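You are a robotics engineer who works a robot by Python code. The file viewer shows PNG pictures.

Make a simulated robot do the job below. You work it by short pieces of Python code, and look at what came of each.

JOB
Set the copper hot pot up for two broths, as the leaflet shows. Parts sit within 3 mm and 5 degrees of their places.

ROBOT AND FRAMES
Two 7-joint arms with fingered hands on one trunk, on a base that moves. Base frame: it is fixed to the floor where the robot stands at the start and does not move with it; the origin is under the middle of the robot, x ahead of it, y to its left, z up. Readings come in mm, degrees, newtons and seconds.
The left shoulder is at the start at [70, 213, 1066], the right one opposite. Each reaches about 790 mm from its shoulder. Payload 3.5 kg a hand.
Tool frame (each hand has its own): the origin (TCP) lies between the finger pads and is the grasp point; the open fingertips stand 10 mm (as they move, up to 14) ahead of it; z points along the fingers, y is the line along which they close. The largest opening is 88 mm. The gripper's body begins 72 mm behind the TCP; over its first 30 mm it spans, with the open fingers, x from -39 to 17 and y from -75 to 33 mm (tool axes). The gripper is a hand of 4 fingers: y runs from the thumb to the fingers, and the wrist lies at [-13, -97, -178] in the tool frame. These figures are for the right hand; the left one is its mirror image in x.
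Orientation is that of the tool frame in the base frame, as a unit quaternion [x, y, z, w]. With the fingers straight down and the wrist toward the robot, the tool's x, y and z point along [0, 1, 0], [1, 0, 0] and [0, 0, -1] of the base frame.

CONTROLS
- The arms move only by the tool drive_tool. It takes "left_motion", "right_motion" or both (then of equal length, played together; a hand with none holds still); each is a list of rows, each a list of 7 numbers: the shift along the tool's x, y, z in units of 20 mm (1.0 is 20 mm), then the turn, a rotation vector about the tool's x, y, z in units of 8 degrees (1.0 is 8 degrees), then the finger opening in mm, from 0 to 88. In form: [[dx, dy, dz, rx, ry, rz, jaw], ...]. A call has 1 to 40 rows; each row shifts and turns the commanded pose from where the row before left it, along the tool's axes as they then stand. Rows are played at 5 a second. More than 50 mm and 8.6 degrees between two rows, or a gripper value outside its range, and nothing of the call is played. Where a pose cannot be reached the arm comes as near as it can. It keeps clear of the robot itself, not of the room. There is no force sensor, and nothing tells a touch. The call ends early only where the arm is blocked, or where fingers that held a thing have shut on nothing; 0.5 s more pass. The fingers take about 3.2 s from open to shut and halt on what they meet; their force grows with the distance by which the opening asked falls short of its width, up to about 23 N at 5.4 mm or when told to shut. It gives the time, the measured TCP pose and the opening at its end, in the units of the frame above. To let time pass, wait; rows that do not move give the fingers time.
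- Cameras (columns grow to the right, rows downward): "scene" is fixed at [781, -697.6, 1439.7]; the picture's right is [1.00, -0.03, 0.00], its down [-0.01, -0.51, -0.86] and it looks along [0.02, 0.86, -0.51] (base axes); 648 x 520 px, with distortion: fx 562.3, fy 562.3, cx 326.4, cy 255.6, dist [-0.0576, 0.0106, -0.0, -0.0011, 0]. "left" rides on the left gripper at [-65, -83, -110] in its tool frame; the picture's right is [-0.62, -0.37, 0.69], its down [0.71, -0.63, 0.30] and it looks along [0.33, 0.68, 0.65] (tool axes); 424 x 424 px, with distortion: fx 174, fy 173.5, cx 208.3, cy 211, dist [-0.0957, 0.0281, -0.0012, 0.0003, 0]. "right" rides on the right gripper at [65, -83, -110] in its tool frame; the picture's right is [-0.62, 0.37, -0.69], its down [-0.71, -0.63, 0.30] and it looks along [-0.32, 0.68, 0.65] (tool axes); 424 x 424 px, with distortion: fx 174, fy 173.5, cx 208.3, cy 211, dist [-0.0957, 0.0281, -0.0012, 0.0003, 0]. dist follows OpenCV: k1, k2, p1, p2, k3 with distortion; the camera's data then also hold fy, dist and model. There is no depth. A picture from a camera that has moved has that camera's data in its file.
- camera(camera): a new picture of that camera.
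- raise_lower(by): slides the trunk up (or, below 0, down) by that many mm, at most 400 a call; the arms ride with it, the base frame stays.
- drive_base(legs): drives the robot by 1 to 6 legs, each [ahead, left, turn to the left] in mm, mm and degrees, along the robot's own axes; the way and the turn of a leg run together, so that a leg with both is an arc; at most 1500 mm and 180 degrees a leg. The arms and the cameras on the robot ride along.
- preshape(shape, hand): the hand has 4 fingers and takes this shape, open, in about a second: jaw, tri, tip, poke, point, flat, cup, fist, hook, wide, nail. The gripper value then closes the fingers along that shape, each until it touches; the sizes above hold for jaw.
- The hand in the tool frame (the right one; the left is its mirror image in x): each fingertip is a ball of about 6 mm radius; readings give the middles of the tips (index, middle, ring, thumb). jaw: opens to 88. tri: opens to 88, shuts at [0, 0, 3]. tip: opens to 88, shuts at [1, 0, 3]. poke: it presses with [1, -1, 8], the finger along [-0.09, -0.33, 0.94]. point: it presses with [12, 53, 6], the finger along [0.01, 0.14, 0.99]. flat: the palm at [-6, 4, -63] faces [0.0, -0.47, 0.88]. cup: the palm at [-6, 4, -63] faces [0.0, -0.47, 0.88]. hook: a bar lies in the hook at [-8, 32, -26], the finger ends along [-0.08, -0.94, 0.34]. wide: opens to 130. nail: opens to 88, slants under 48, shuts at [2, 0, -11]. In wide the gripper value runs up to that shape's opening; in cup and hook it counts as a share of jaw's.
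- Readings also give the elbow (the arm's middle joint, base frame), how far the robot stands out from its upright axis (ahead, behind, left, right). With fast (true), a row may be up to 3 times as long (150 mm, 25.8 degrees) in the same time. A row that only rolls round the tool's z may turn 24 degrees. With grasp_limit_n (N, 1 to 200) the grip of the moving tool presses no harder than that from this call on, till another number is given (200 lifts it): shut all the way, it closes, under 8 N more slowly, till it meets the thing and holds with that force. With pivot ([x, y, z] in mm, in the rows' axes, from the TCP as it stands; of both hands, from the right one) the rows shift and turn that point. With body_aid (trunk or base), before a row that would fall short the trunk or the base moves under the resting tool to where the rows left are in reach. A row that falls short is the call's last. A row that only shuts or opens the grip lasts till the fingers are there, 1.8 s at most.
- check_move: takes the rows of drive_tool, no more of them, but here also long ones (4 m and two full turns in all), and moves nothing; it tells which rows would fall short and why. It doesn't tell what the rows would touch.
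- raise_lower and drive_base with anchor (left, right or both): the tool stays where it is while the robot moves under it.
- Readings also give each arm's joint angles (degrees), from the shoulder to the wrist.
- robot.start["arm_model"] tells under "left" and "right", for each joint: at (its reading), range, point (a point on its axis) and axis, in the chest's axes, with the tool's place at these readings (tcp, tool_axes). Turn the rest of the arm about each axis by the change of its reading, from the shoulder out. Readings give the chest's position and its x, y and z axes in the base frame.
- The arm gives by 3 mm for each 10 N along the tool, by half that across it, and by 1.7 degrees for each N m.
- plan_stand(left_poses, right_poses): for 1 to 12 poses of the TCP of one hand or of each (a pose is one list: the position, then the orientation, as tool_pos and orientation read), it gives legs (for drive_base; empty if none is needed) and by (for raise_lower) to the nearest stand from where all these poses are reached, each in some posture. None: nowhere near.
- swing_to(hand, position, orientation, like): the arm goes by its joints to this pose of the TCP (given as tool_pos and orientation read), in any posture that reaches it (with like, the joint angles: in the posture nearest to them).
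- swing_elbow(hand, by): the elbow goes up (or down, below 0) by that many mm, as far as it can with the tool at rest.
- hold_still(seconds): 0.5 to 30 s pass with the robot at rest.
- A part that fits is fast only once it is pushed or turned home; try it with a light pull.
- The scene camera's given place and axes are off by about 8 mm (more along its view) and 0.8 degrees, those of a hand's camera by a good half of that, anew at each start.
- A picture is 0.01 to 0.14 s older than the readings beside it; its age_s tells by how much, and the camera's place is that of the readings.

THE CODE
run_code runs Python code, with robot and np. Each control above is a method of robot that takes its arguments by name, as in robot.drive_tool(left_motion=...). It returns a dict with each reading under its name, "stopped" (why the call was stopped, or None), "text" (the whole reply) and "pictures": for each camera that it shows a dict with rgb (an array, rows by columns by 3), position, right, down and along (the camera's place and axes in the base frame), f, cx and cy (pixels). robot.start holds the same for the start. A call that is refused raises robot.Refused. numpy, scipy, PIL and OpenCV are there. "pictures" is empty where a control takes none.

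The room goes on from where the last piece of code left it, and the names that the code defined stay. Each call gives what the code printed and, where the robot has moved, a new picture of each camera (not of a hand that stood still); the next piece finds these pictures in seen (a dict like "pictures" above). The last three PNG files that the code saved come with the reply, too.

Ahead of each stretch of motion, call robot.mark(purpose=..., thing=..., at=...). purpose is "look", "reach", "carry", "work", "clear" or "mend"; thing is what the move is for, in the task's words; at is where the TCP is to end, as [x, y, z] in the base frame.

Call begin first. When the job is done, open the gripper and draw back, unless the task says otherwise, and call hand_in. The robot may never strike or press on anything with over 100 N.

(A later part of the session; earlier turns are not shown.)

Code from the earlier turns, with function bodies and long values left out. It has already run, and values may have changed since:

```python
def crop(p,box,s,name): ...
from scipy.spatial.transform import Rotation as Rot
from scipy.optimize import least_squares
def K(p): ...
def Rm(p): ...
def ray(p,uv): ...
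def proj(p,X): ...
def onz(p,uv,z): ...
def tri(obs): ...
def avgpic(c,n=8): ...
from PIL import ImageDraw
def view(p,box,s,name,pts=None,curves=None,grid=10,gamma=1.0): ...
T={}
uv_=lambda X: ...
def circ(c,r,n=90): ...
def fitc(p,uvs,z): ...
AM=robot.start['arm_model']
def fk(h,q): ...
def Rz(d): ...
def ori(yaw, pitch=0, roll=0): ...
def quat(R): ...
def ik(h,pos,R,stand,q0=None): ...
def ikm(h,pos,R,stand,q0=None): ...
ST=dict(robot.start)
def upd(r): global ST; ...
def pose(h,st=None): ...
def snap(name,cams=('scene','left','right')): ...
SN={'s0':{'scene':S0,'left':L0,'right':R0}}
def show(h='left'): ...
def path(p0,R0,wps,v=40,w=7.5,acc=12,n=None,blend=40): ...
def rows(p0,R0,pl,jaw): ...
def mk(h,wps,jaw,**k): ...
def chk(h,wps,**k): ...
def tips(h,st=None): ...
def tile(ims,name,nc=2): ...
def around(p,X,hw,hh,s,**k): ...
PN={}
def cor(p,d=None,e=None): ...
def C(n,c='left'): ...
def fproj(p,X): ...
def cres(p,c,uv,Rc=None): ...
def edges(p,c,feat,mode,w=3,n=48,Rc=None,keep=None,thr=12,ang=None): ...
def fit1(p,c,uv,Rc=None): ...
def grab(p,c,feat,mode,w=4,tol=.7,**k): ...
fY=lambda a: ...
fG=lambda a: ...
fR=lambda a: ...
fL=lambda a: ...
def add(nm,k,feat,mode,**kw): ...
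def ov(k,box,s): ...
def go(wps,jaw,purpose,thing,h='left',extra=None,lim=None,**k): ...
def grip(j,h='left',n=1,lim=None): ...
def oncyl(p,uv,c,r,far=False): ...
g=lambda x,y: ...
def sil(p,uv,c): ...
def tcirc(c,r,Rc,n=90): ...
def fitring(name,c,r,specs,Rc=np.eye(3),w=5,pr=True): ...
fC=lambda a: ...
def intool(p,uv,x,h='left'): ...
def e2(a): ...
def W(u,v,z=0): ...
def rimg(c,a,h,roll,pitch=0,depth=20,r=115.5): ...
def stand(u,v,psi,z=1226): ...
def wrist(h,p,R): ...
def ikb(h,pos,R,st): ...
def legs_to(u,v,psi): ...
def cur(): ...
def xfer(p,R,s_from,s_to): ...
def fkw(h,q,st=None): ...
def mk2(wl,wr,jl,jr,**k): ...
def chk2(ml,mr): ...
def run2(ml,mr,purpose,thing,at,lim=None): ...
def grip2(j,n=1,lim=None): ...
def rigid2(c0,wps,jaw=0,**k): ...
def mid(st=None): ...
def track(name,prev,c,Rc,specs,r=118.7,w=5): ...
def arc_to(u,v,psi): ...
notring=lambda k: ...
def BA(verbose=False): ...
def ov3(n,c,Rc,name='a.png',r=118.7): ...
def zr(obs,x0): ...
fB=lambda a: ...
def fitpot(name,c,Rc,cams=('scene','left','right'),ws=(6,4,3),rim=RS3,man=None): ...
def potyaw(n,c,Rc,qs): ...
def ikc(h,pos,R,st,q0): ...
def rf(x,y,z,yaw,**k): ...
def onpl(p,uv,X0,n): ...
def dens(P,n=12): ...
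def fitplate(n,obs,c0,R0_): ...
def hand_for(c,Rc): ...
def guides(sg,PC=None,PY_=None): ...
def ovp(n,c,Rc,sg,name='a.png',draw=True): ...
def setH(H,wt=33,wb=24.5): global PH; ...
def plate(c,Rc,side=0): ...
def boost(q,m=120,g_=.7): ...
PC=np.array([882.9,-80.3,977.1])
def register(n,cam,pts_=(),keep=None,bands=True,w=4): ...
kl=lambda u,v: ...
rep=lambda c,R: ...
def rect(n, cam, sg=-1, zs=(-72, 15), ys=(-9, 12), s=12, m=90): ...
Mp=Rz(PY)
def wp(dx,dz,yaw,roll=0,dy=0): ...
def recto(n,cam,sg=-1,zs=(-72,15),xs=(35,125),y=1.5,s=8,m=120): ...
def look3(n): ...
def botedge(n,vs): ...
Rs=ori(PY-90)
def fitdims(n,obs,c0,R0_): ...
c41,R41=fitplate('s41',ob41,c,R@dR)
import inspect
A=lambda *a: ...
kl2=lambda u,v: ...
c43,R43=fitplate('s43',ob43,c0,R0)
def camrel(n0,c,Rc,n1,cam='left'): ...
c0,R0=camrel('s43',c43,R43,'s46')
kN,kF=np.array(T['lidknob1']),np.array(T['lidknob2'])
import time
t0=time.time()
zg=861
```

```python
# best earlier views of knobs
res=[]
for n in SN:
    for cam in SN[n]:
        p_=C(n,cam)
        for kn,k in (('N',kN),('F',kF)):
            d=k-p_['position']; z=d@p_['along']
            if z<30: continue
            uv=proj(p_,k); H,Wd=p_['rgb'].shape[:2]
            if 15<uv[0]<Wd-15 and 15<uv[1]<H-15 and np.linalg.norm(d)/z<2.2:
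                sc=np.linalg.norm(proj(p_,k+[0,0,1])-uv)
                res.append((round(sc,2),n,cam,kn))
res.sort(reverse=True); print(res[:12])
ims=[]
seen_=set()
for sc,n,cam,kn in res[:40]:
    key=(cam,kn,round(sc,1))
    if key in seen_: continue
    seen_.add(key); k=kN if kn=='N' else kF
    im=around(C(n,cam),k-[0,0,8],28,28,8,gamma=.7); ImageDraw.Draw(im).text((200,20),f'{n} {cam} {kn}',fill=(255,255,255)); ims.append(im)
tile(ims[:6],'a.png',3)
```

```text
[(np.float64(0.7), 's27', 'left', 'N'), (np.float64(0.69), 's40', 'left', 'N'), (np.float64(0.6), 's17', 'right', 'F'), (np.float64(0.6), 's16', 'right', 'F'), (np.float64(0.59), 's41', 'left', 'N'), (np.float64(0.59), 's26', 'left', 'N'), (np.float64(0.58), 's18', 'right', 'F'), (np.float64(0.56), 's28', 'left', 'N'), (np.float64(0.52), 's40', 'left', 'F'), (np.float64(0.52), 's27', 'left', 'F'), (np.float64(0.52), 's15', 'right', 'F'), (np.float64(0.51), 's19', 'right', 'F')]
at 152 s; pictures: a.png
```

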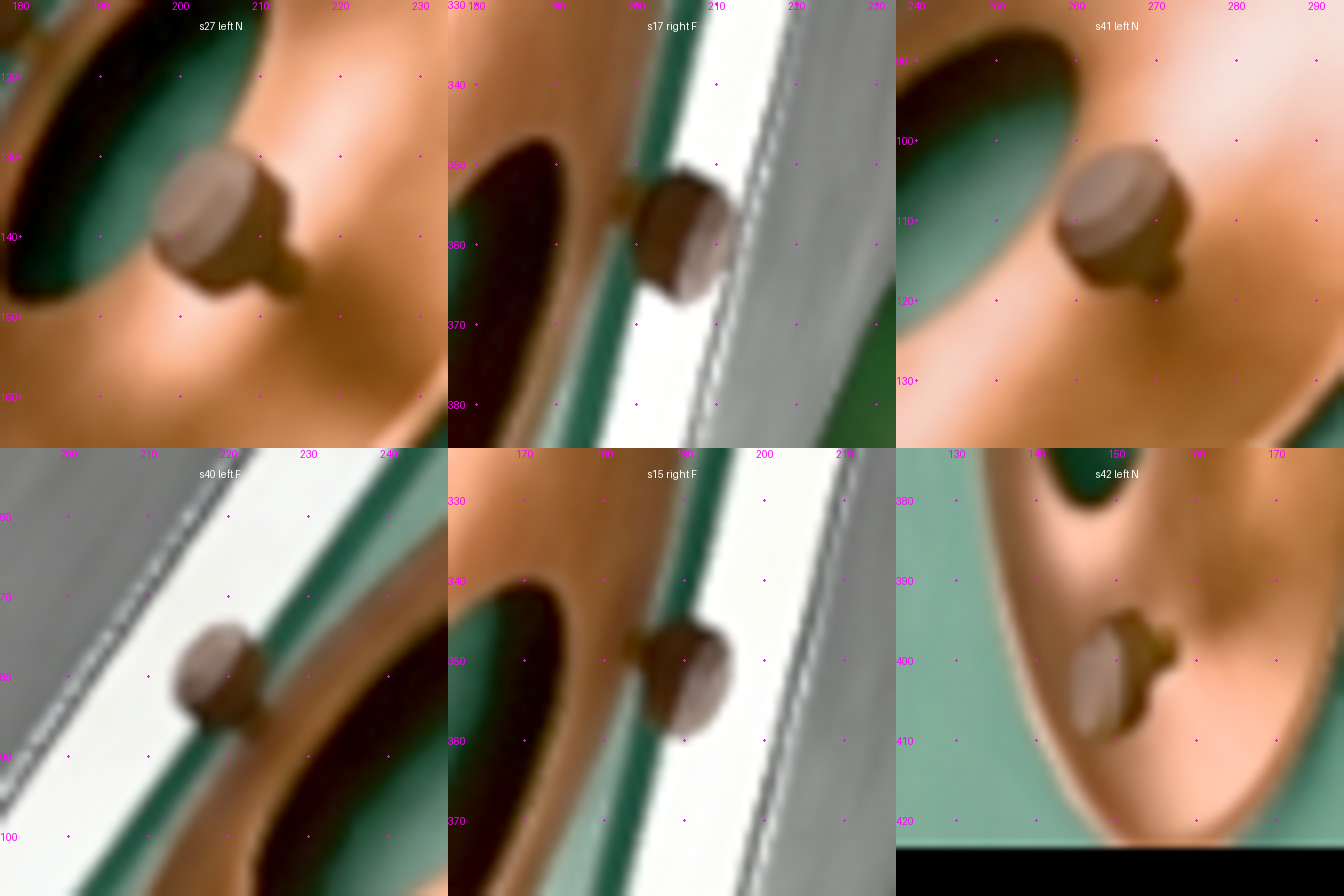

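```python
LO,HI=np.array(AM['left']['range']).T
def armres(h,q,pos,R,st):
    x,y,hd,zc=st; p=Rz(-hd)@(np.array(pos)-[x,y,zc])-[2.8,0,0]; Rl=Rz(-hd)@R
    a,b,_=fk(h,q); mg=np.minimum(q-LO,HI-q); mg[3]=min(mg[3],(q[3]-15))
    return np.r_[(a-p)*.5,Rot.from_matrix(b@Rl.T).as_rotvec()*100,np.exp(-mg/12)]
def optpick(zc,wr=.03,amin=-15,bmax=45,u=252):
    def f(x):
        v,psi,a,b,rl,rr=x[:6]; st=stand(u,v,psi,zc)
        return np.r_[armres('left',x[6:13],[*kF[:2],857],ori(23.3-90-a,0,rl),st),armres('right',x[13:20],[*kN[:2],857],ori(23.3-90+b,0,rr),st),rl*wr,rr*wr,(x[6:13]-[100,25,40,70,30,0,0])*.001,(x[13:]-[100,25,40,70,30,0,0])*.001]
    x0=np.r_[200,-25,amin+1,bmax-1,0,0,[97,22,19,36,-20,-46,-56],[90,-10,64,47,60,11,0]]
    s=least_squares(f,x0,bounds=(np.r_[-200,-70,amin,0,-25,-25,LO,LO],np.r_[500,30,40,bmax,25,25,HI,HI]),max_nfev=150)
    print(zc,s.x[:6].round(),s.x[6:13].round(),s.x[13:].round(),round(s.cost,3),np.abs(s.fun[:6]).max().round(2)); return s.x
for zc in (1227,1170,1110,1050):
    for wr_ in (1,.02):
        optpick(zc,wr_)
print(ST['stands out'],ST['trunk travel left (down, up)'],ST['right_joint angles'],ST['left_joint angles'])
print(ori(0,0,10)@[0,0,-178])
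```

```text
1227 [209. -30. -15.  45.   1.   1.] [ 77.  15.  40.  16.  -0. -46. -74.] [ 53. -23. 115.  42.  11.  77. -90.] 2.357 0.7
1227 [231. -28. -15.  45.  14.  15.] [ 85.  13.  30.  35.  -1. -23. -74.] [ 62.  -8. 102.  58.  46.  61. -38.] 0.153 0.01
1170 [218. -29. -15.  45.   0.   0.] [ 87.  16.  35.  26.  -0. -45. -69.] [ 53. -20. 122.  54.  12.  88. -95.] 0.396 0.04
1170 [274. -31. -15.  45.  10.  15.] [ 93.  13.  28.  37.   0. -29. -66.] [ 69.  -7. 105.  60.  58.  57. -32.] 0.13 0.01
1110 [226. -27. -15.  45.   0.   0.] [ 95.  14.  32.  29.  -0. -49. -64.] [  55.  -17.  125.   64.   -3.   98. -112.] 0.302 0.02
1110 [304. -32. -15.  45.  10.  17.] [ 99.  11.  25.  37.   1. -33. -60.] [93. -6. 79. 65. 62. 28. -4.] 0.137 0.0
1050 [260. -28. -15.  45.   0.   0.] [ 97.   8.  30.  20.  -0. -56. -58.] [104. -23.  76.  43.  81.  14.  -7.] 1.205 0.21
1050 [298. -30. -15.  45.  10.  16.] [105.   9.  24.  37.   1. -39. -58.] [109.  -7.  68.  72.  62.  13.  10.] 0.137 0.0
[571.0, 265.0, 376.0, 440.0] [-791.0, 49.0] [156.5, 30.8, -11.3, 131.8, -8.9, 3.6, -58.6] [110.7, 23.2, 54.6, 106.9, 59.3, 26.6, -0.3]
[  0.         -30.90937562 175.29578004]
at 152 s; pictures: none, as the robot has not moved
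```

```python
x_=optpick(1227,.03,-20,52)
sP=stand(252,225,-27,1227); sQ=stand(248,-395,0,1227)
LC=(kN+kF)/2; LC[2]=857
RLk=ori(23.3-70,0,10); RRk=ori(23.3-38,0,12)
pLk=np.r_[kF[:2],857]; pRk=np.r_[kN[:2],857]
def lidpose(h,c,ang):
    p0,R0=(pLk,RLk) if h=='left' else (pRk,RRk); return np.array(c)+Rz(ang)@(p0-LC),Rz(ang)@R0
s0=cur()
def chain(h):
    out=[xfer(*lidpose(h,LC+[0,0,60],0),sP,s0),xfer(*lidpose(h,LC,0),sP,s0),xfer(*lidpose(h,LC+[0,0,60],0),sP,s0)]
    cq=xfer(np.r_[PC[:2],1125],np.eye(3),sQ,sP)[0]
    for t in (.33,.66,1): out.append(xfer(*lidpose(h,(LC+[0,0,60])*(1-t)+t*cq,t*(87.8-27)),sP,s0))
    out.append(xfer(*lidpose(h,np.r_[PC[:2],1005],87.8),sQ,s0)); return out
for h in ('left','right'):
    q=ST[h+'_joint angles']; print(h)
    for p_,R_ in chain(h):
        r=ikc(h,p_,R_,s0,q); q=r[0]; print('  ',r)
pl_,Rl_=pose('left'); pr_,Rr_=pose('right')
ml=rows(pl_,Rl_,[(pl_+[0,0,85],Rl_)]+chain('left'),30); mr=rows(pr_,Rr_,[(pr_,Rr_)]+chain('right'),30)
print(chk2(ml,mr)); print(chk2(ml[:3],mr[:3]))
```

```text
1227 [218. -27. -20.  52.   9.   9.] [ 85.  13.  30.  33.  -1. -26. -67.] [ 60. -10. 106.  55.  45.  63. -51.] 0.173 0.01
left
   (array([ 95.,  16.,  34.,  45.,   7., -24., -72.]), np.float64(0.0), 39)
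   (array([ 83.,  12.,  35.,  31.,   3., -26., -72.]), np.float64(0.0), 29)
   (array([ 95.,  16.,  36.,  45.,   9., -24., -73.]), np.float64(0.0), 39)
   (array([112.,  19.,  43.,  76.,  31.,   1., -53.]), np.float64(0.0), 42)
   (array([126.,   9.,  45.,  89.,  51.,   2., -18.]), np.float64(0.0), 32)
   (array([140.,  -8.,  47.,  89.,  64., -18.,  11.]), np.float64(0.0), 15)
   (array([122.,  -9.,  46.,  91.,  65.,  -1.,  18.]), np.float64(0.0), 14)
right
   (array([ 84., -11.,  81.,  61.,  63.,  36.,  -8.]), np.float64(0.1), 12)
   (array([ 63.,  -7., 101.,  58.,  47.,  58., -43.]), np.float64(0.0), 16)
   (array([ 60.,  -7., 118.,  64.,  57.,  69., -47.]), np.float64(0.0), 16)
   (array([ 96.,  15.,  80.,  93.,  57.,  25., -22.]), np.float64(0.0), 27)
   (array([110.,  33.,  72., 101.,  45.,   1., -44.]), np.float64(0.0), 39)
   (array([123.,  40.,  64.,  93.,  42., -29., -67.]), np.float64(0.0), 42)
   (array([109.,  40.,  59.,  95.,  31., -18., -72.]), np.float64(0.0), 49)
['every row is in reach']
['every row is in reach']
at 152 s; pictures: scene
```

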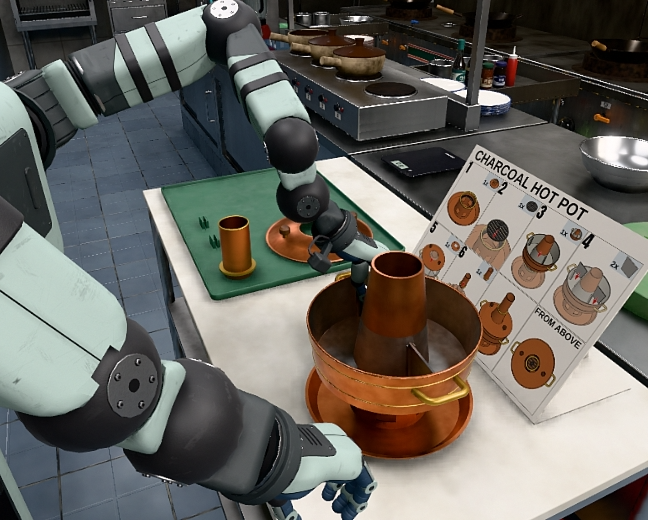

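```python
p,R=pose('left')
robot.mark(purpose='clear',thing='divider',at=[float(round(a,1)) for a in p+[0,0,90]])
grip(18)
m=mk('left',[(p+[0,0,45],R),(p+Mp@[20,0,90],R)],0); n=len(m)
go([(p+[0,0,45],R),(p+Mp@[20,0,90],R)],np.r_[[18]*(n-3),26,36,44],'clear','divider')
snap('s47')
ovp('s47',PC+Mp@[79.5,0,-8.5],Rs,1,'a.png'); ovp('s47',PC+Mp@[79.5,0,-8.5],Rs,1,'b.png',draw=False)
view(C('s47'),(170,70,424,360),4,'c.png',gamma=.7,grid=20)
```

```text
left [859.2 -12.  954.1] yaw,pitch,roll [12.59  0.21  0.47] w 15.2 q [110.6, 23.2, 54.6, 106.9, 59.3, 26.7, -0.3] t 153.2
[[-5.3, 15.5, 4.3], [8.9, 13.7, 2.8], [23.2, 16.2, 0.7], [-0.3, -16.0, 2.9]]
left [ 850.9    5.7 1043.7] yaw,pitch,roll [12.59  0.13  0.39] w 38.4 q [122.6, 29.2, 59.4, 112.1, 66.5, 16.2, -1.5] t 154.9
["left joints allow a turn about the tool's z of: [240.0, -90.0]"]
at 155 s; pictures: scene, left, a.png, b.png, c.png
```

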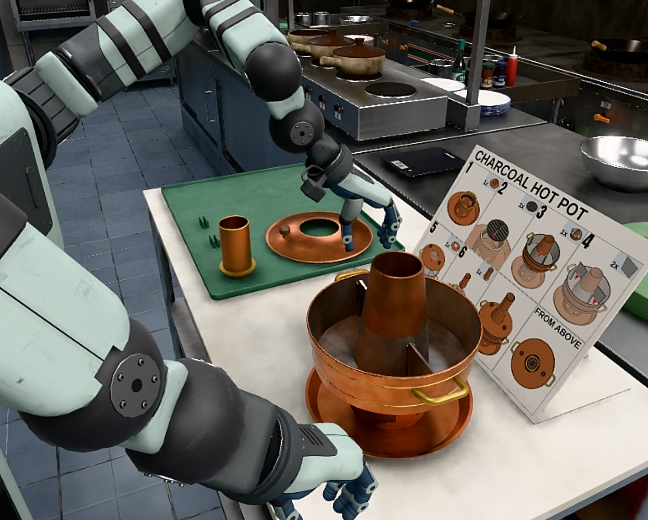

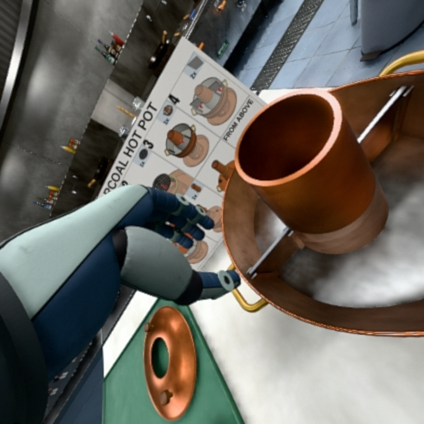

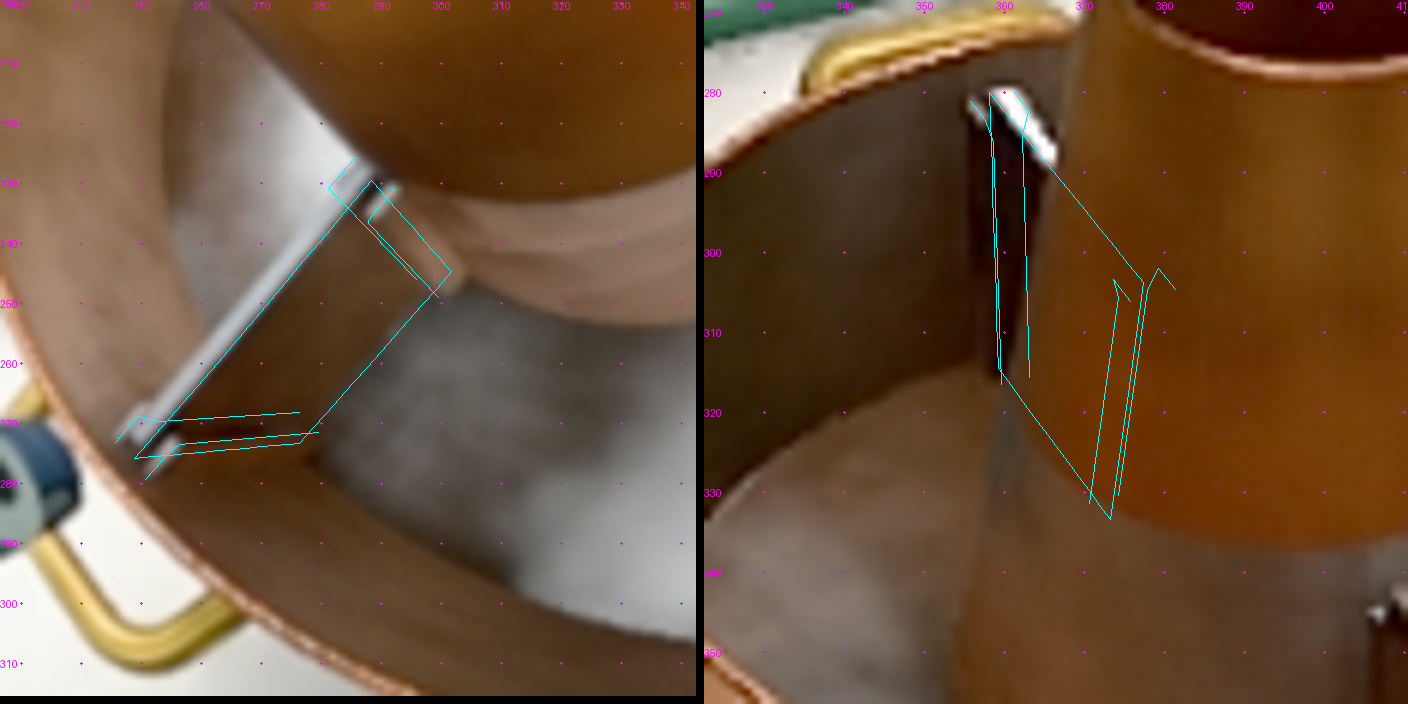

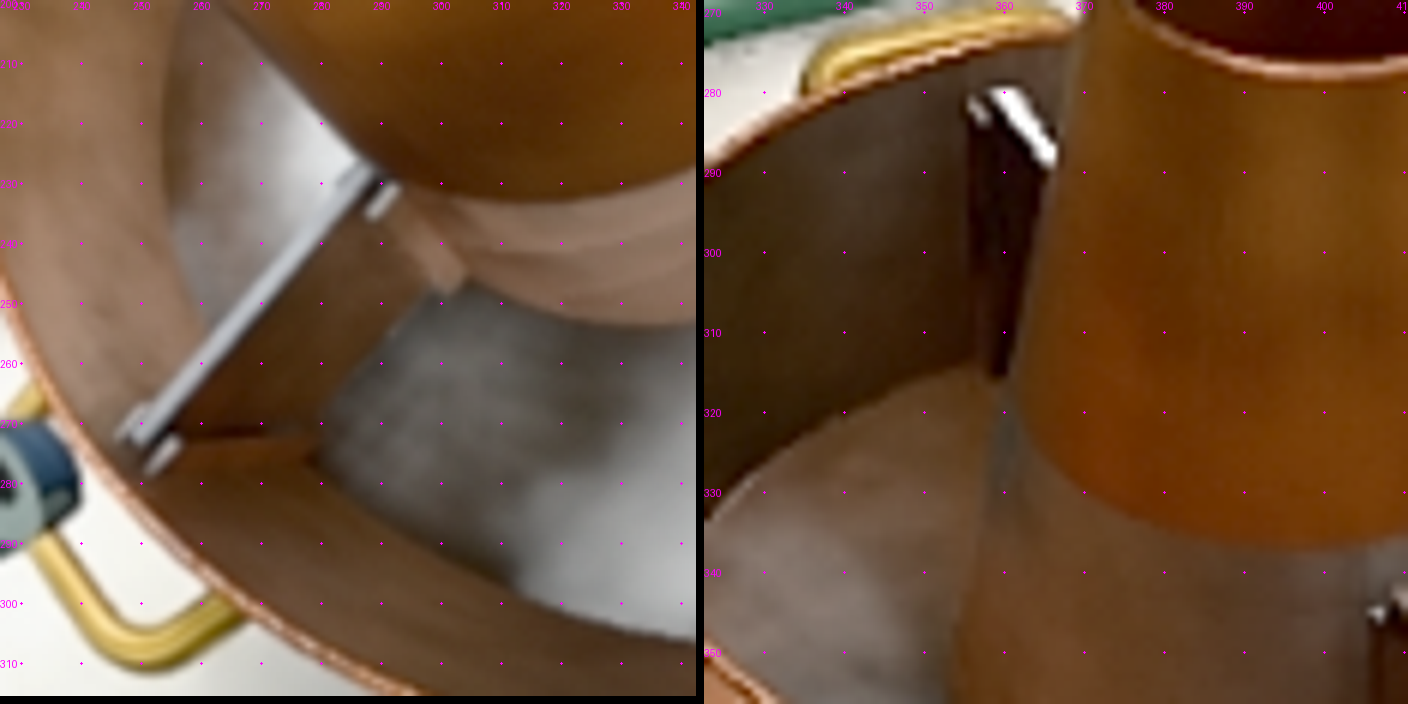

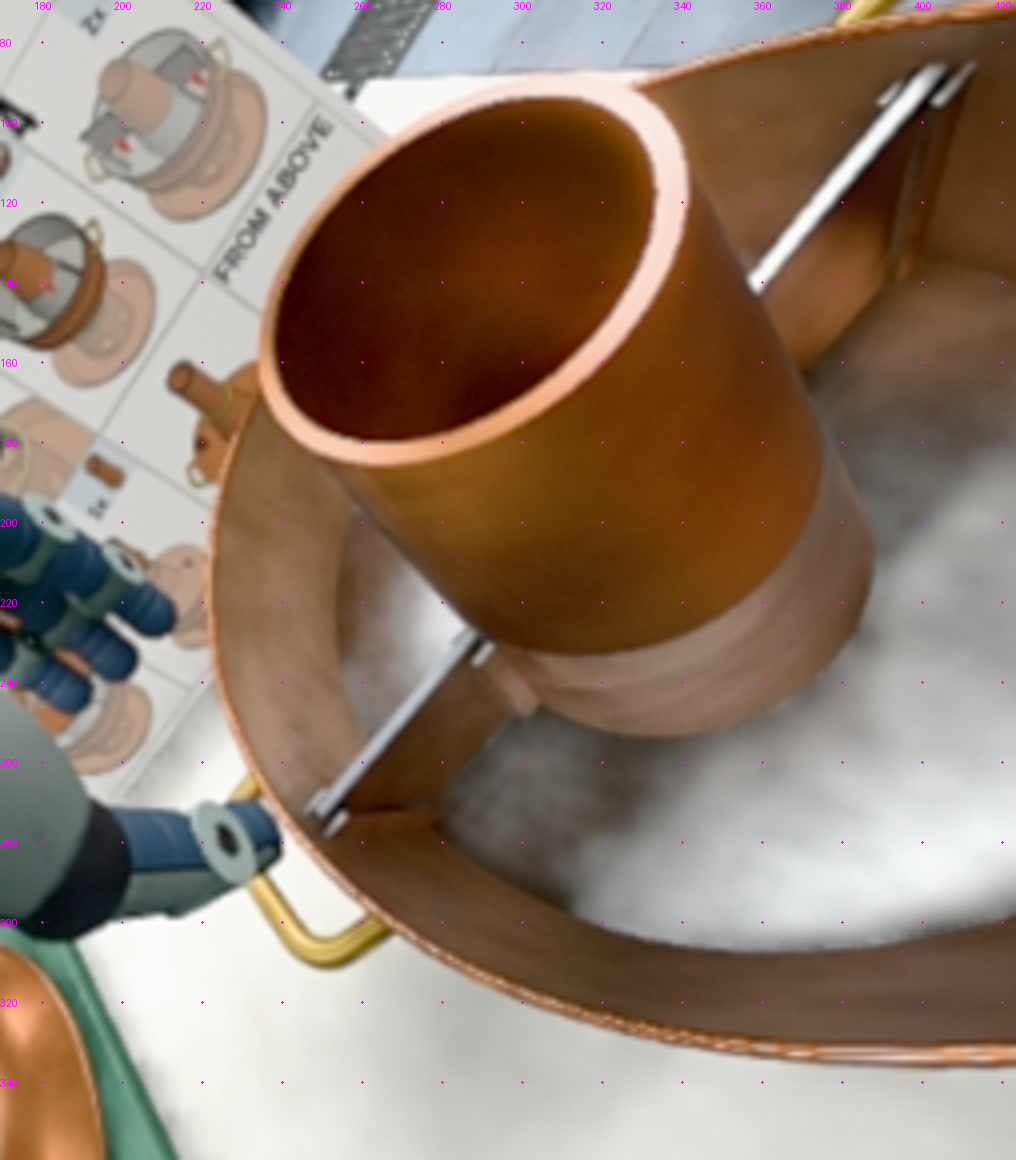

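```python
register('s47','left',[],keep=lambda u,v:u>245 or v<255)
print(fitring('s47',PC,118.6,[('scene',fL,'ridge',{}),('left',fL,'ridge',dict(keep=lambda u,v:u>245 or v<255))],w=3)[0])
ob=[]
for n,cam in (('s47','left'),('s47','scene'),('s42','left'),('s43','left'),('s44','left')):
    p_=C(n,cam); w=4 if cam=='left' else 1.5
    ob.append((p_,0,edges(p_,np.r_[PC[:2],1062,30.5],fL,'up',w,thr=15))); ob.append((p_,1,edges(p_,np.r_[PC[:2],1062,33.5],fL,'down',w,thr=15)))
ob=[o for o in ob if len(o[2])]
s=least_squares(lambda x:np.concatenate([cres(p_,np.r_[x[:3],x[3+k]],uv) for p_,k,uv in ob]),np.r_[PC[:2],1062,30.5,33.5],loss='cauchy',f_scale=.4)
print(s.x.round(2),[len(o[2]) for o in ob],np.median(np.abs(s.fun))); CH=s.x.copy()
view(C('s47','scene'),(405,220,600,420),6,'a.png',grid=0)
tile([around(C('s47'),CH[:3],70,70,5,curves=[circ(CH[:3],CH[3]),circ(CH[:3],CH[4])]),around(C('s47','scene'),CH[:3],35,35,10,curves=[circ(CH[:3],CH[3]),circ(CH[:3],CH[4])])],'b.png')
```

```text
('s47', 'left') [-1.78  0.77  1.85  0.06 -0.02 -0.02] [15] []
ring [881.91 -81.32 978.42   0.4    0.47] [18, 6] med res 0.16
[881.91278825 -81.32187887 978.42245881]
[ 882.52  -80.58 1062.76   30.56   33.93] [48, 33, 40, 19, 48, 26, 48, 24, 48, 28] 0.3765332982264893
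at 155 s; pictures: a.png, b.png
```

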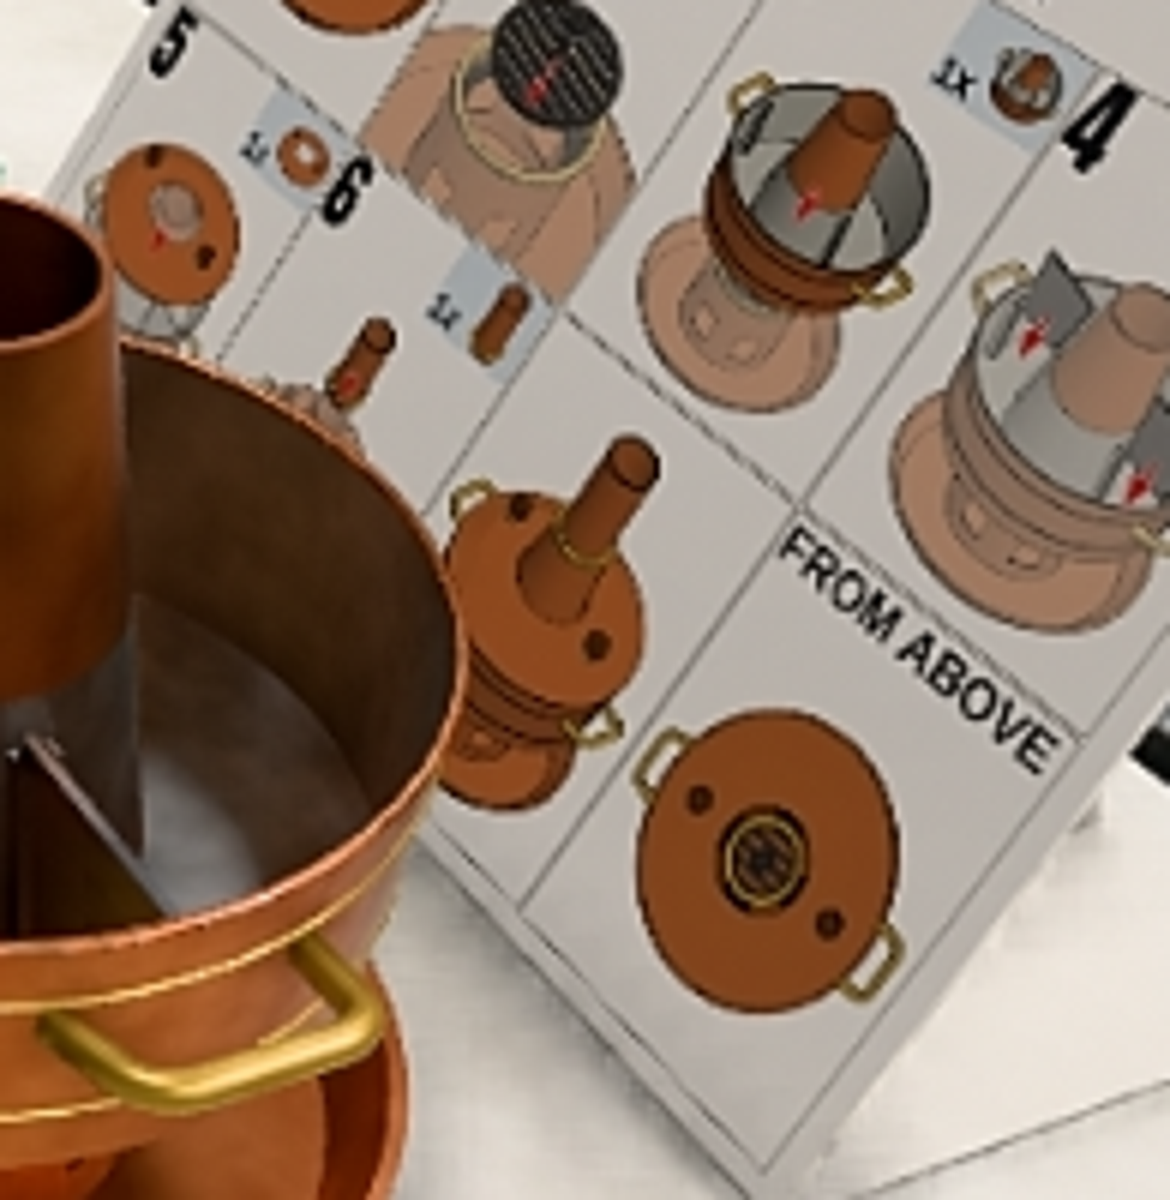

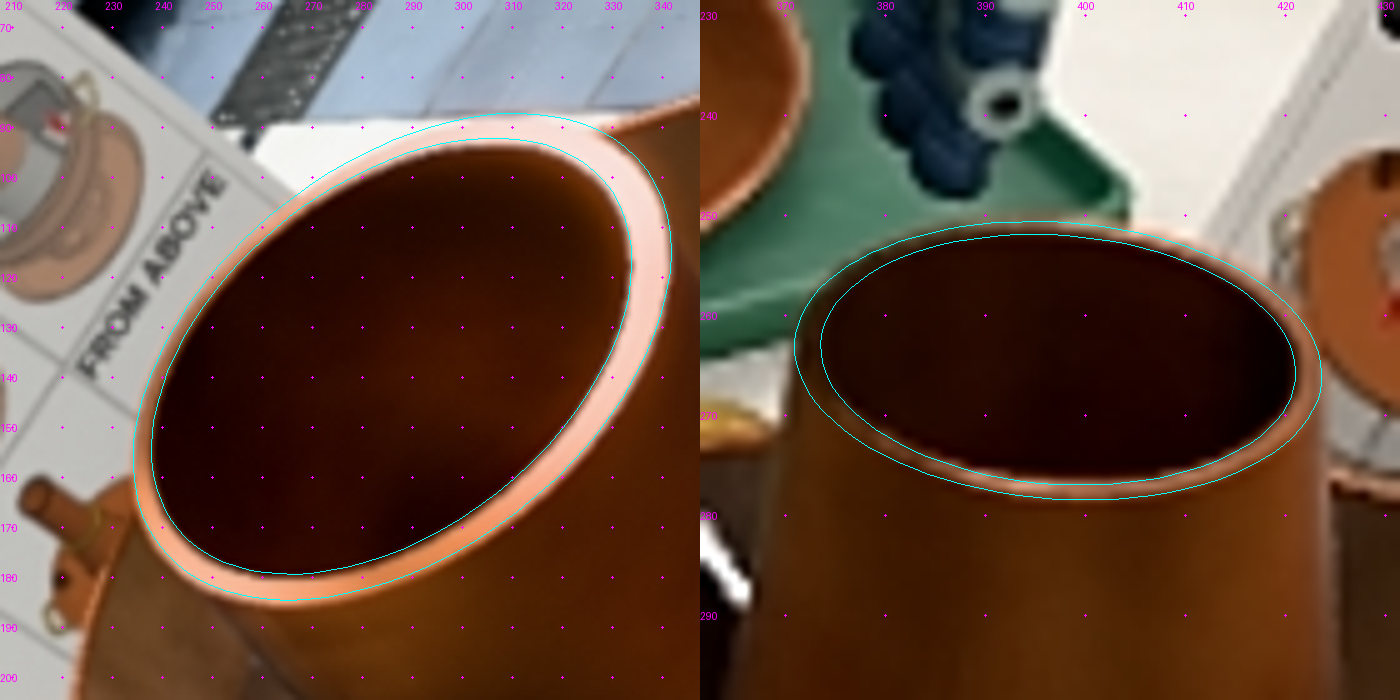

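```python
robot.mark(purpose='reach',thing='lid',at=[float(round(a,1)) for a in pLk])
r=upd(robot.drive_base(legs=arc_to(252,225,-27))); print(r['stopped'],cur(),uv_([*cur()[:2],0]),cur()[2]-23.3)
show('left'); show('right')
snap('s48')
tile([around(C('s48',cam),k,30,30,7,gamma=.7,curves=[circ(k,10.5),circ(k-[0,0,13],10.5)]) for cam in ('scene','left','right') for k in (kN,kF)],'a.png',3)
```

```text
None (140.4, 308.5, -3.3, 1228.1) [251.  227.8   0. ] -26.6
left [ 677.3  427.8 1045.2] yaw,pitch,roll [5.75 0.49 0.14] w 43.3 q [122.6, 29.5, 59.4, 112.5, 66.2, 16.7, -1.3] t 158.1
right [ 553.6   32.8 1019.7] yaw,pitch,roll [27.99  0.14  0.22] w 26.7 q [156.4, 30.9, -11.2, 131.7, -9.0, 3.7, -58.7] t 158.1
at 158 s; pictures: scene, right, left, a.png
```

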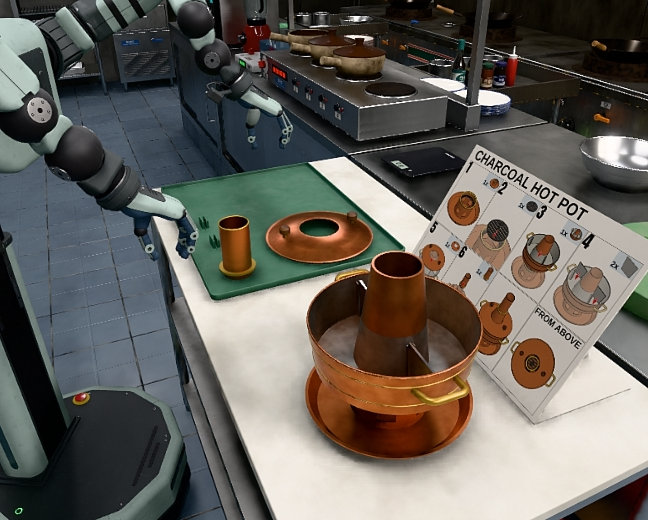

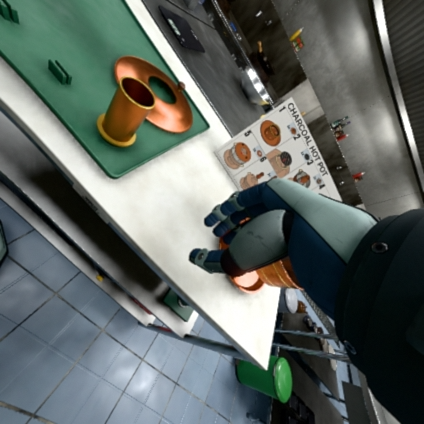

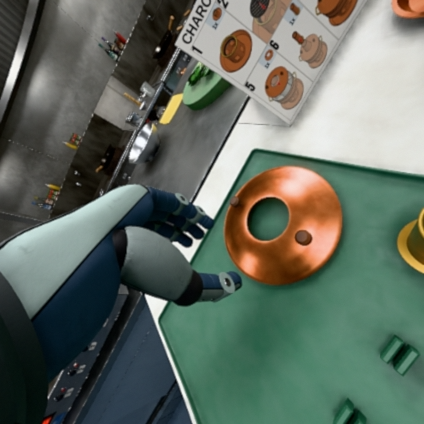

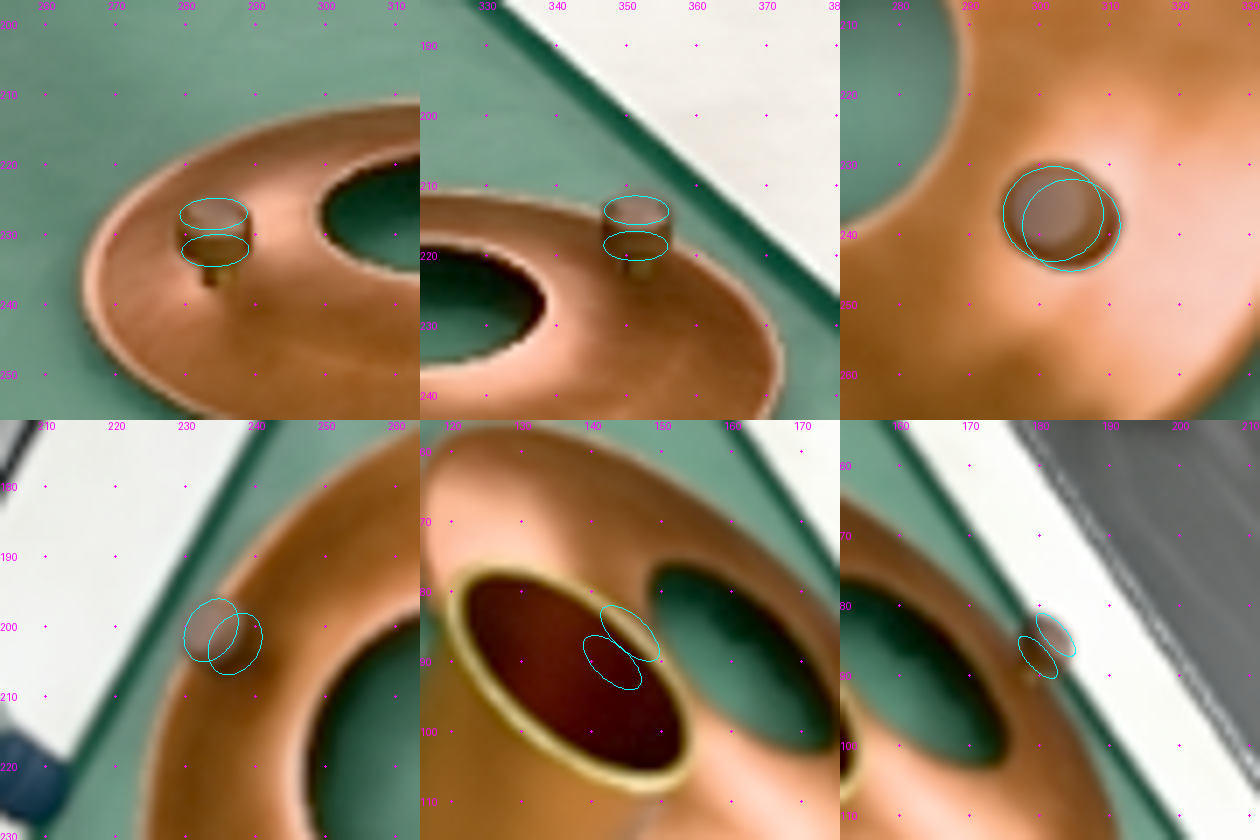

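```python
zh=860.5
pLk=np.r_[kF[:2],zh]-RLk@[1.5,0,-3]; pRk=np.r_[kN[:2],zh]-RRk@[-1.5,0,-3]
pl_,Rl_=pose('left'); pr_,Rr_=pose('right')
wl=[(pLk+[-5,0,95],ori(23.3-66,0,9)),(pLk+[0,0,28],RLk)]
wr=[(pRk+[-8,-12,140],ori(23.3-32,0,10)),(pRk+[0,0,28],RRk)]
ml,mr=mk2(wl,wr,44,44,blend=60)
print(len(ml))
pp=np.array([a for a,b in path(pr_,Rr_,wr,blend=60)]); d=np.linalg.norm(pp[:,:2]-[614.2,278.9],axis=1); print(np.c_[d,pp[:,2]].round().tolist())
run2(ml,mr,'reach','lid knobs',pLk)
snap('s49')
tile([around(C('s49',cam),k,40,40,6,gamma=.7,curves=[circ(k,11),circ(k-[0,0,13],11)]) for cam,k in (('scene',kF),('scene',kN),('left',kF),('right',kN))],'a.png',2)
print(pose('left')[0]-pLk,pose('right')[0]-pRk)
```

```text
16
[[248.0, 1019.0], [231.0, 1018.0], [203.0, 1017.0], [166.0, 1015.0], [129.0, 1012.0], [93.0, 1010.0], [60.0, 1008.0], [39.0, 1006.0], [50.0, 1003.0], [81.0, 1001.0], [110.0, 992.0], [130.0, 970.0], [138.0, 936.0], [142.0, 908.0], [144.0, 891.0], [145.0, 886.0]]
left [853.9 455.  885.3] yaw,pitch,roll [-46.76   0.03   9.74] w 43.3 q [89.1, 16.4, 44.3, 41.6, 13.4, -21.4, -81.6] t 162.4
right [705.9 392.6 886.3] yaw,pitch,roll [-14.81   0.2   11.73] w 43.5 q [94.2, -18.4, 53.5, 63.3, 52.0, 18.9, 11.9] t 162.4
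[-1.27284721  2.59633493 28.01489553] [ 0.15991145  1.58710863 28.42257527]
at 162 s; pictures: scene, right, left, a.png
```

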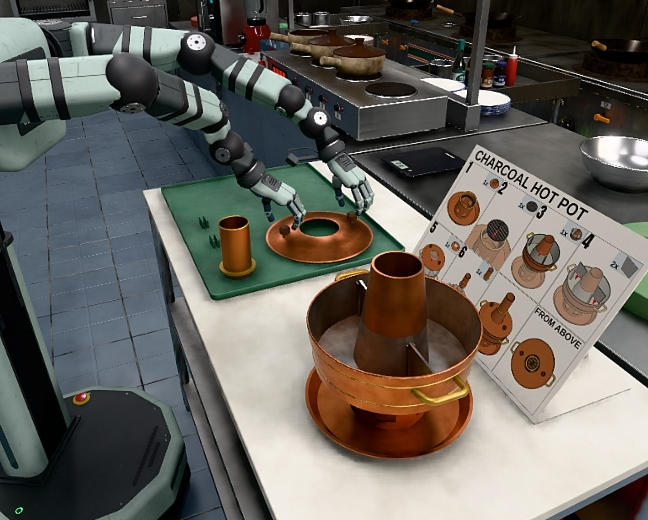

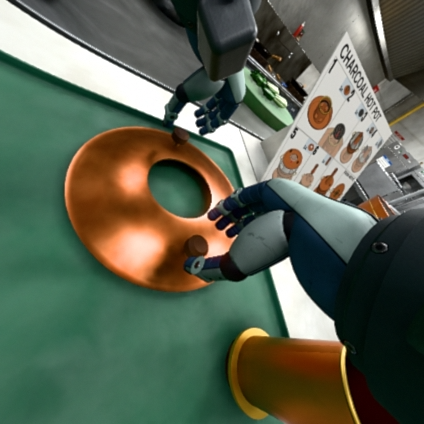

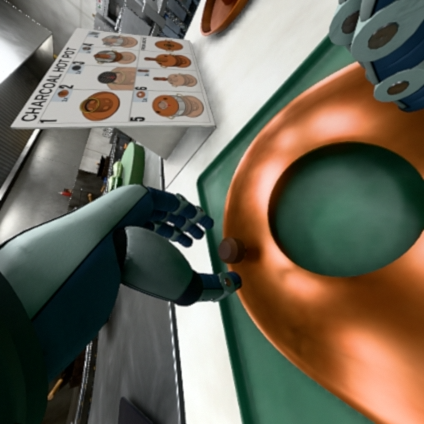

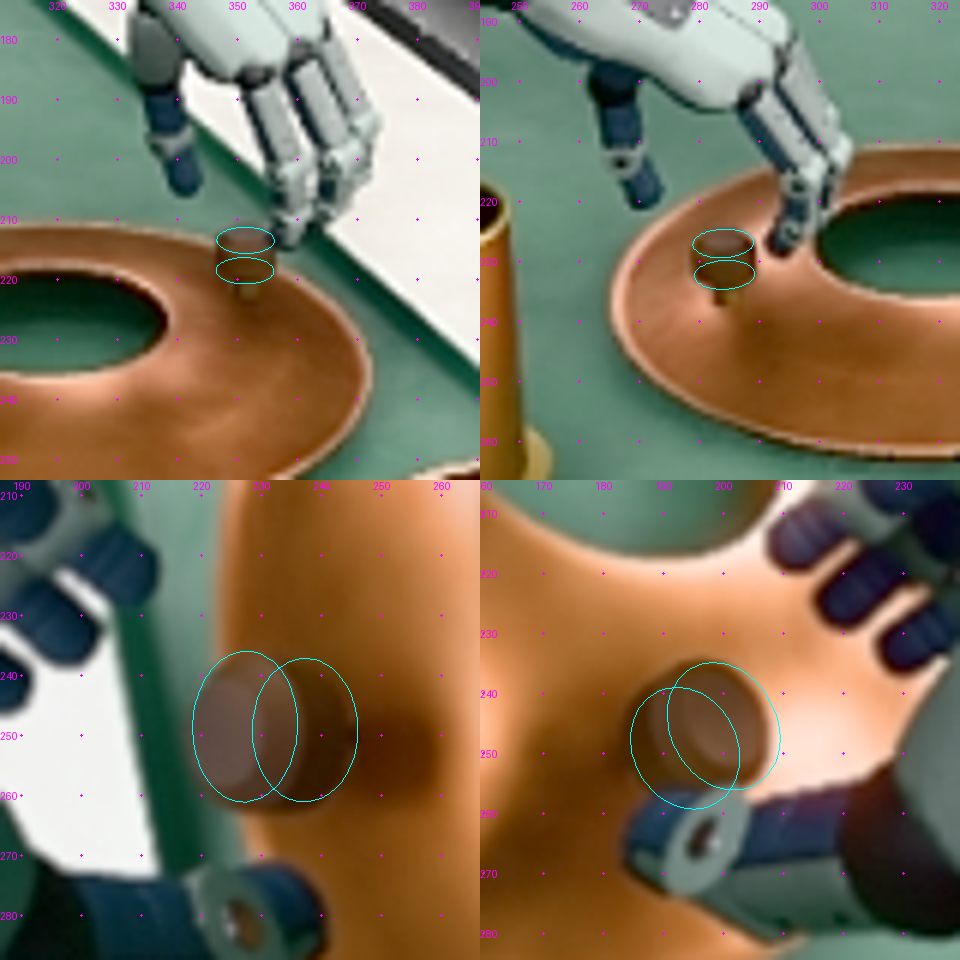

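```python
def pictcp(n,h):
    p_=SN[n][h]; R=pose(h,p_['st'])[1]; return p_['position']-R@[-65 if h=='left' else 65,-83,-110]
tg={}
for h,uv,k,R_,xo in (('left',(227.5,250.2),kF,RLk,1.5),('right',(198.8,244.9),kN,RRk,-1.5)):
    X=onz(C('s49',h),*uv,866.9) if len(inspect.signature(onz).parameters)==4 else onz(C('s49',h),uv,866.9)
    d=pictcp('s49',h)-pose(h)[0]
    print(h,(X-k).round(1),d.round(1))
    tg[h]=np.r_[(X[:2]*.7+k[:2]*.3),zh]-R_@[xo,0,-3]-d*.7
print(tg['left']-pose('left')[0],tg['right']-pose('right')[0])
ml,mr=mk2([(tg['left'],RLk)],[(tg['right'],RRk)],40,40,v=20)
run2(ml,mr,'reach','lid knobs',tg['left'])
snap('s50')
tile([around(C('s50',cam),k,40,40,6,gamma=.7,curves=[circ(k,11),circ(k-[0,0,13],11)]) for cam,k in (('scene',kF),('scene',kN),('left',kF),('right',kN),('right',kF))],'a.png',3)
```

```text
left [-1.4  1.5  0.5] [-0.2 -0.3 -1. ]
right [-0.   1.6 -0.5] [-0.5  1.   0.9]
[  0.40583826  -1.36860882 -27.33526988] [  0.15942869  -1.14486448 -29.02862355]
left [855.4 451.7 855.6] yaw,pitch,roll [-46.76  -0.03  10.5 ] w 39.1 q [84.1, 13.8, 43.8, 35.3, 11.1, -22.2, -81.8] t 163.5
right [706.4 390.4 858.3] yaw,pitch,roll [-14.8    0.15  12.05] w 40.2 q [88.9, -17.9, 53.7, 59.7, 49.8, 22.0, 7.9] t 163.5
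at 164 s; pictures: scene, right, left, a.png
```

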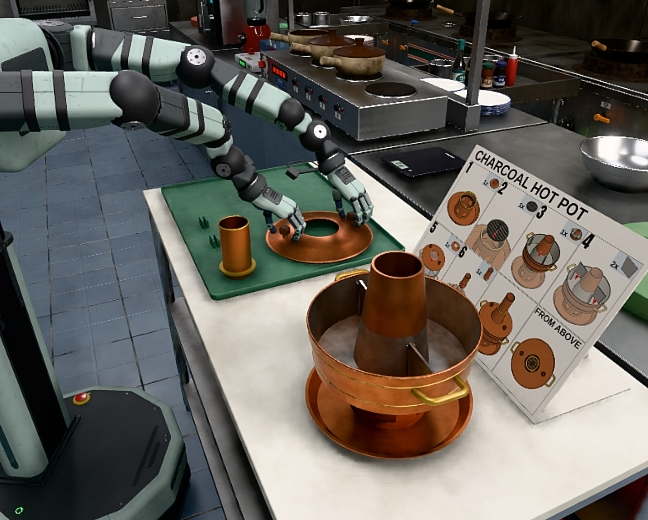

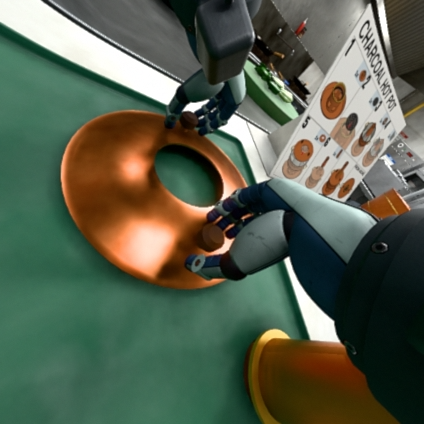

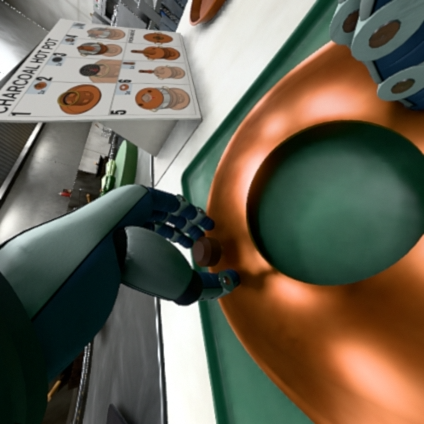

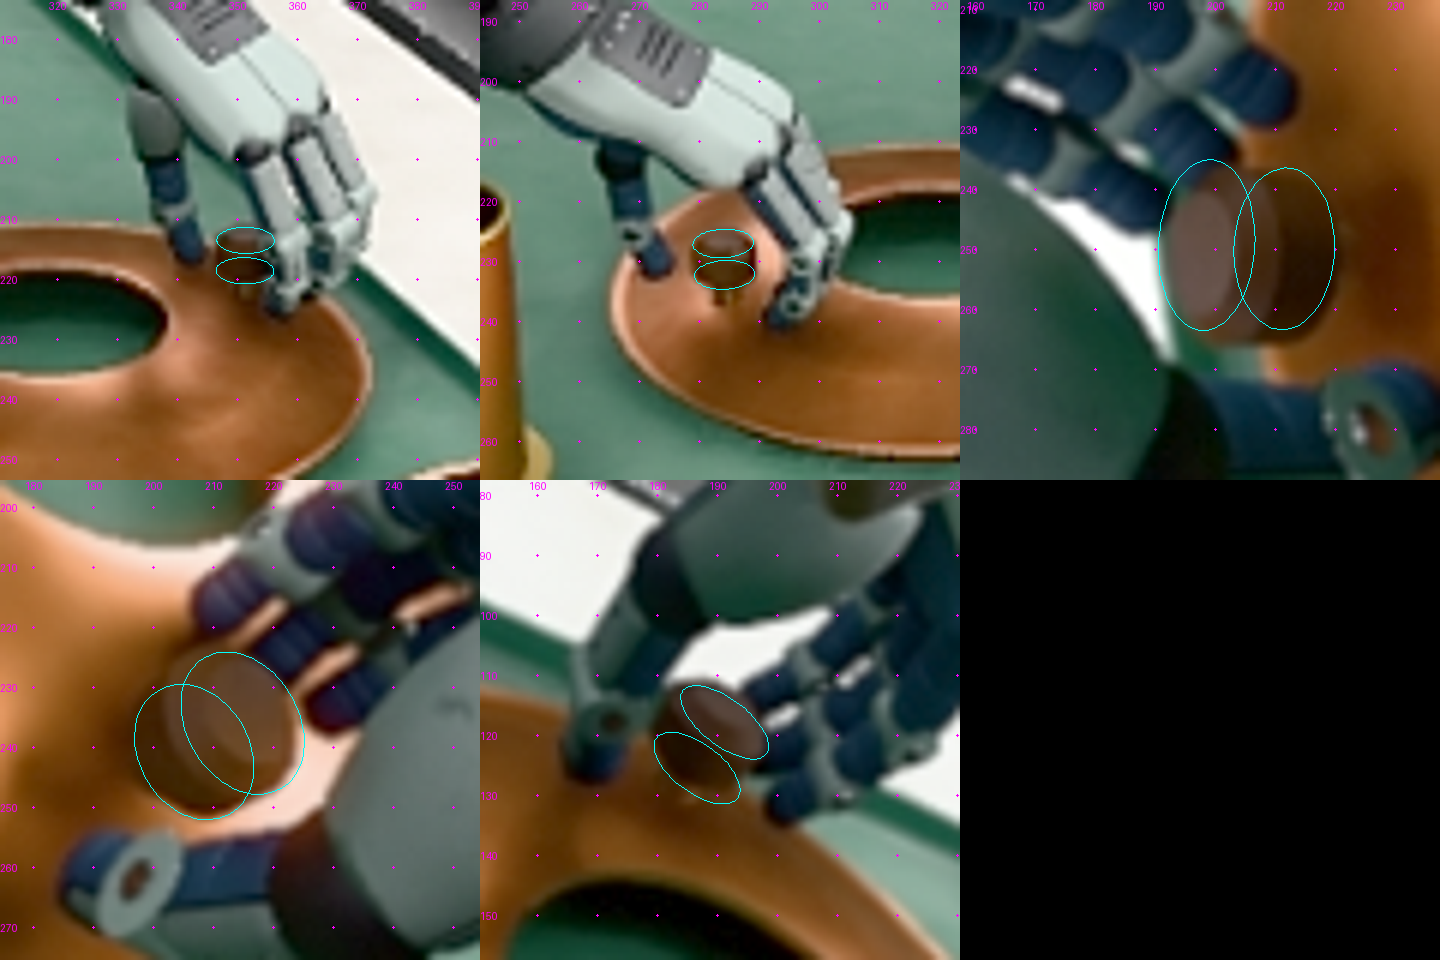

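```python
grip2(0,1,lim=18)
snap('s51')
tile([around(C('s51',cam),k,40,40,6,gamma=.7,curves=[circ(k,11),circ(k-[0,0,13],11)]) for cam,k in (('scene',kF),('scene',kN),('left',kF),('right',kN),('right',kF))],'a.png',3)
```

```text
left [854.1 452.6 856.9] yaw,pitch,roll [-46.87  -0.02  10.25] w 13.4 q [84.3, 13.8, 43.8, 35.6, 11.3, -22.0, -81.7] t 166.4
[[-4.6, 9.3, 3.7], [8.9, 11.3, 4.2], [22.8, 5.8, -0.3], [0.3, -16.3, 1.9]]
right [705.3 390.9 856.7] yaw,pitch,roll [-14.95   0.07  11.96] w 13.5 q [88.7, -18.0, 53.7, 59.6, 49.9, 22.1, 8.1] t 166.4
[[5.8, 12.1, 2.7], [-9.3, 12.0, 1.4], [-22.7, 8.4, 0.8], [1.1, -12.9, 2.9]]
at 166 s; pictures: scene, right, left, a.png
```

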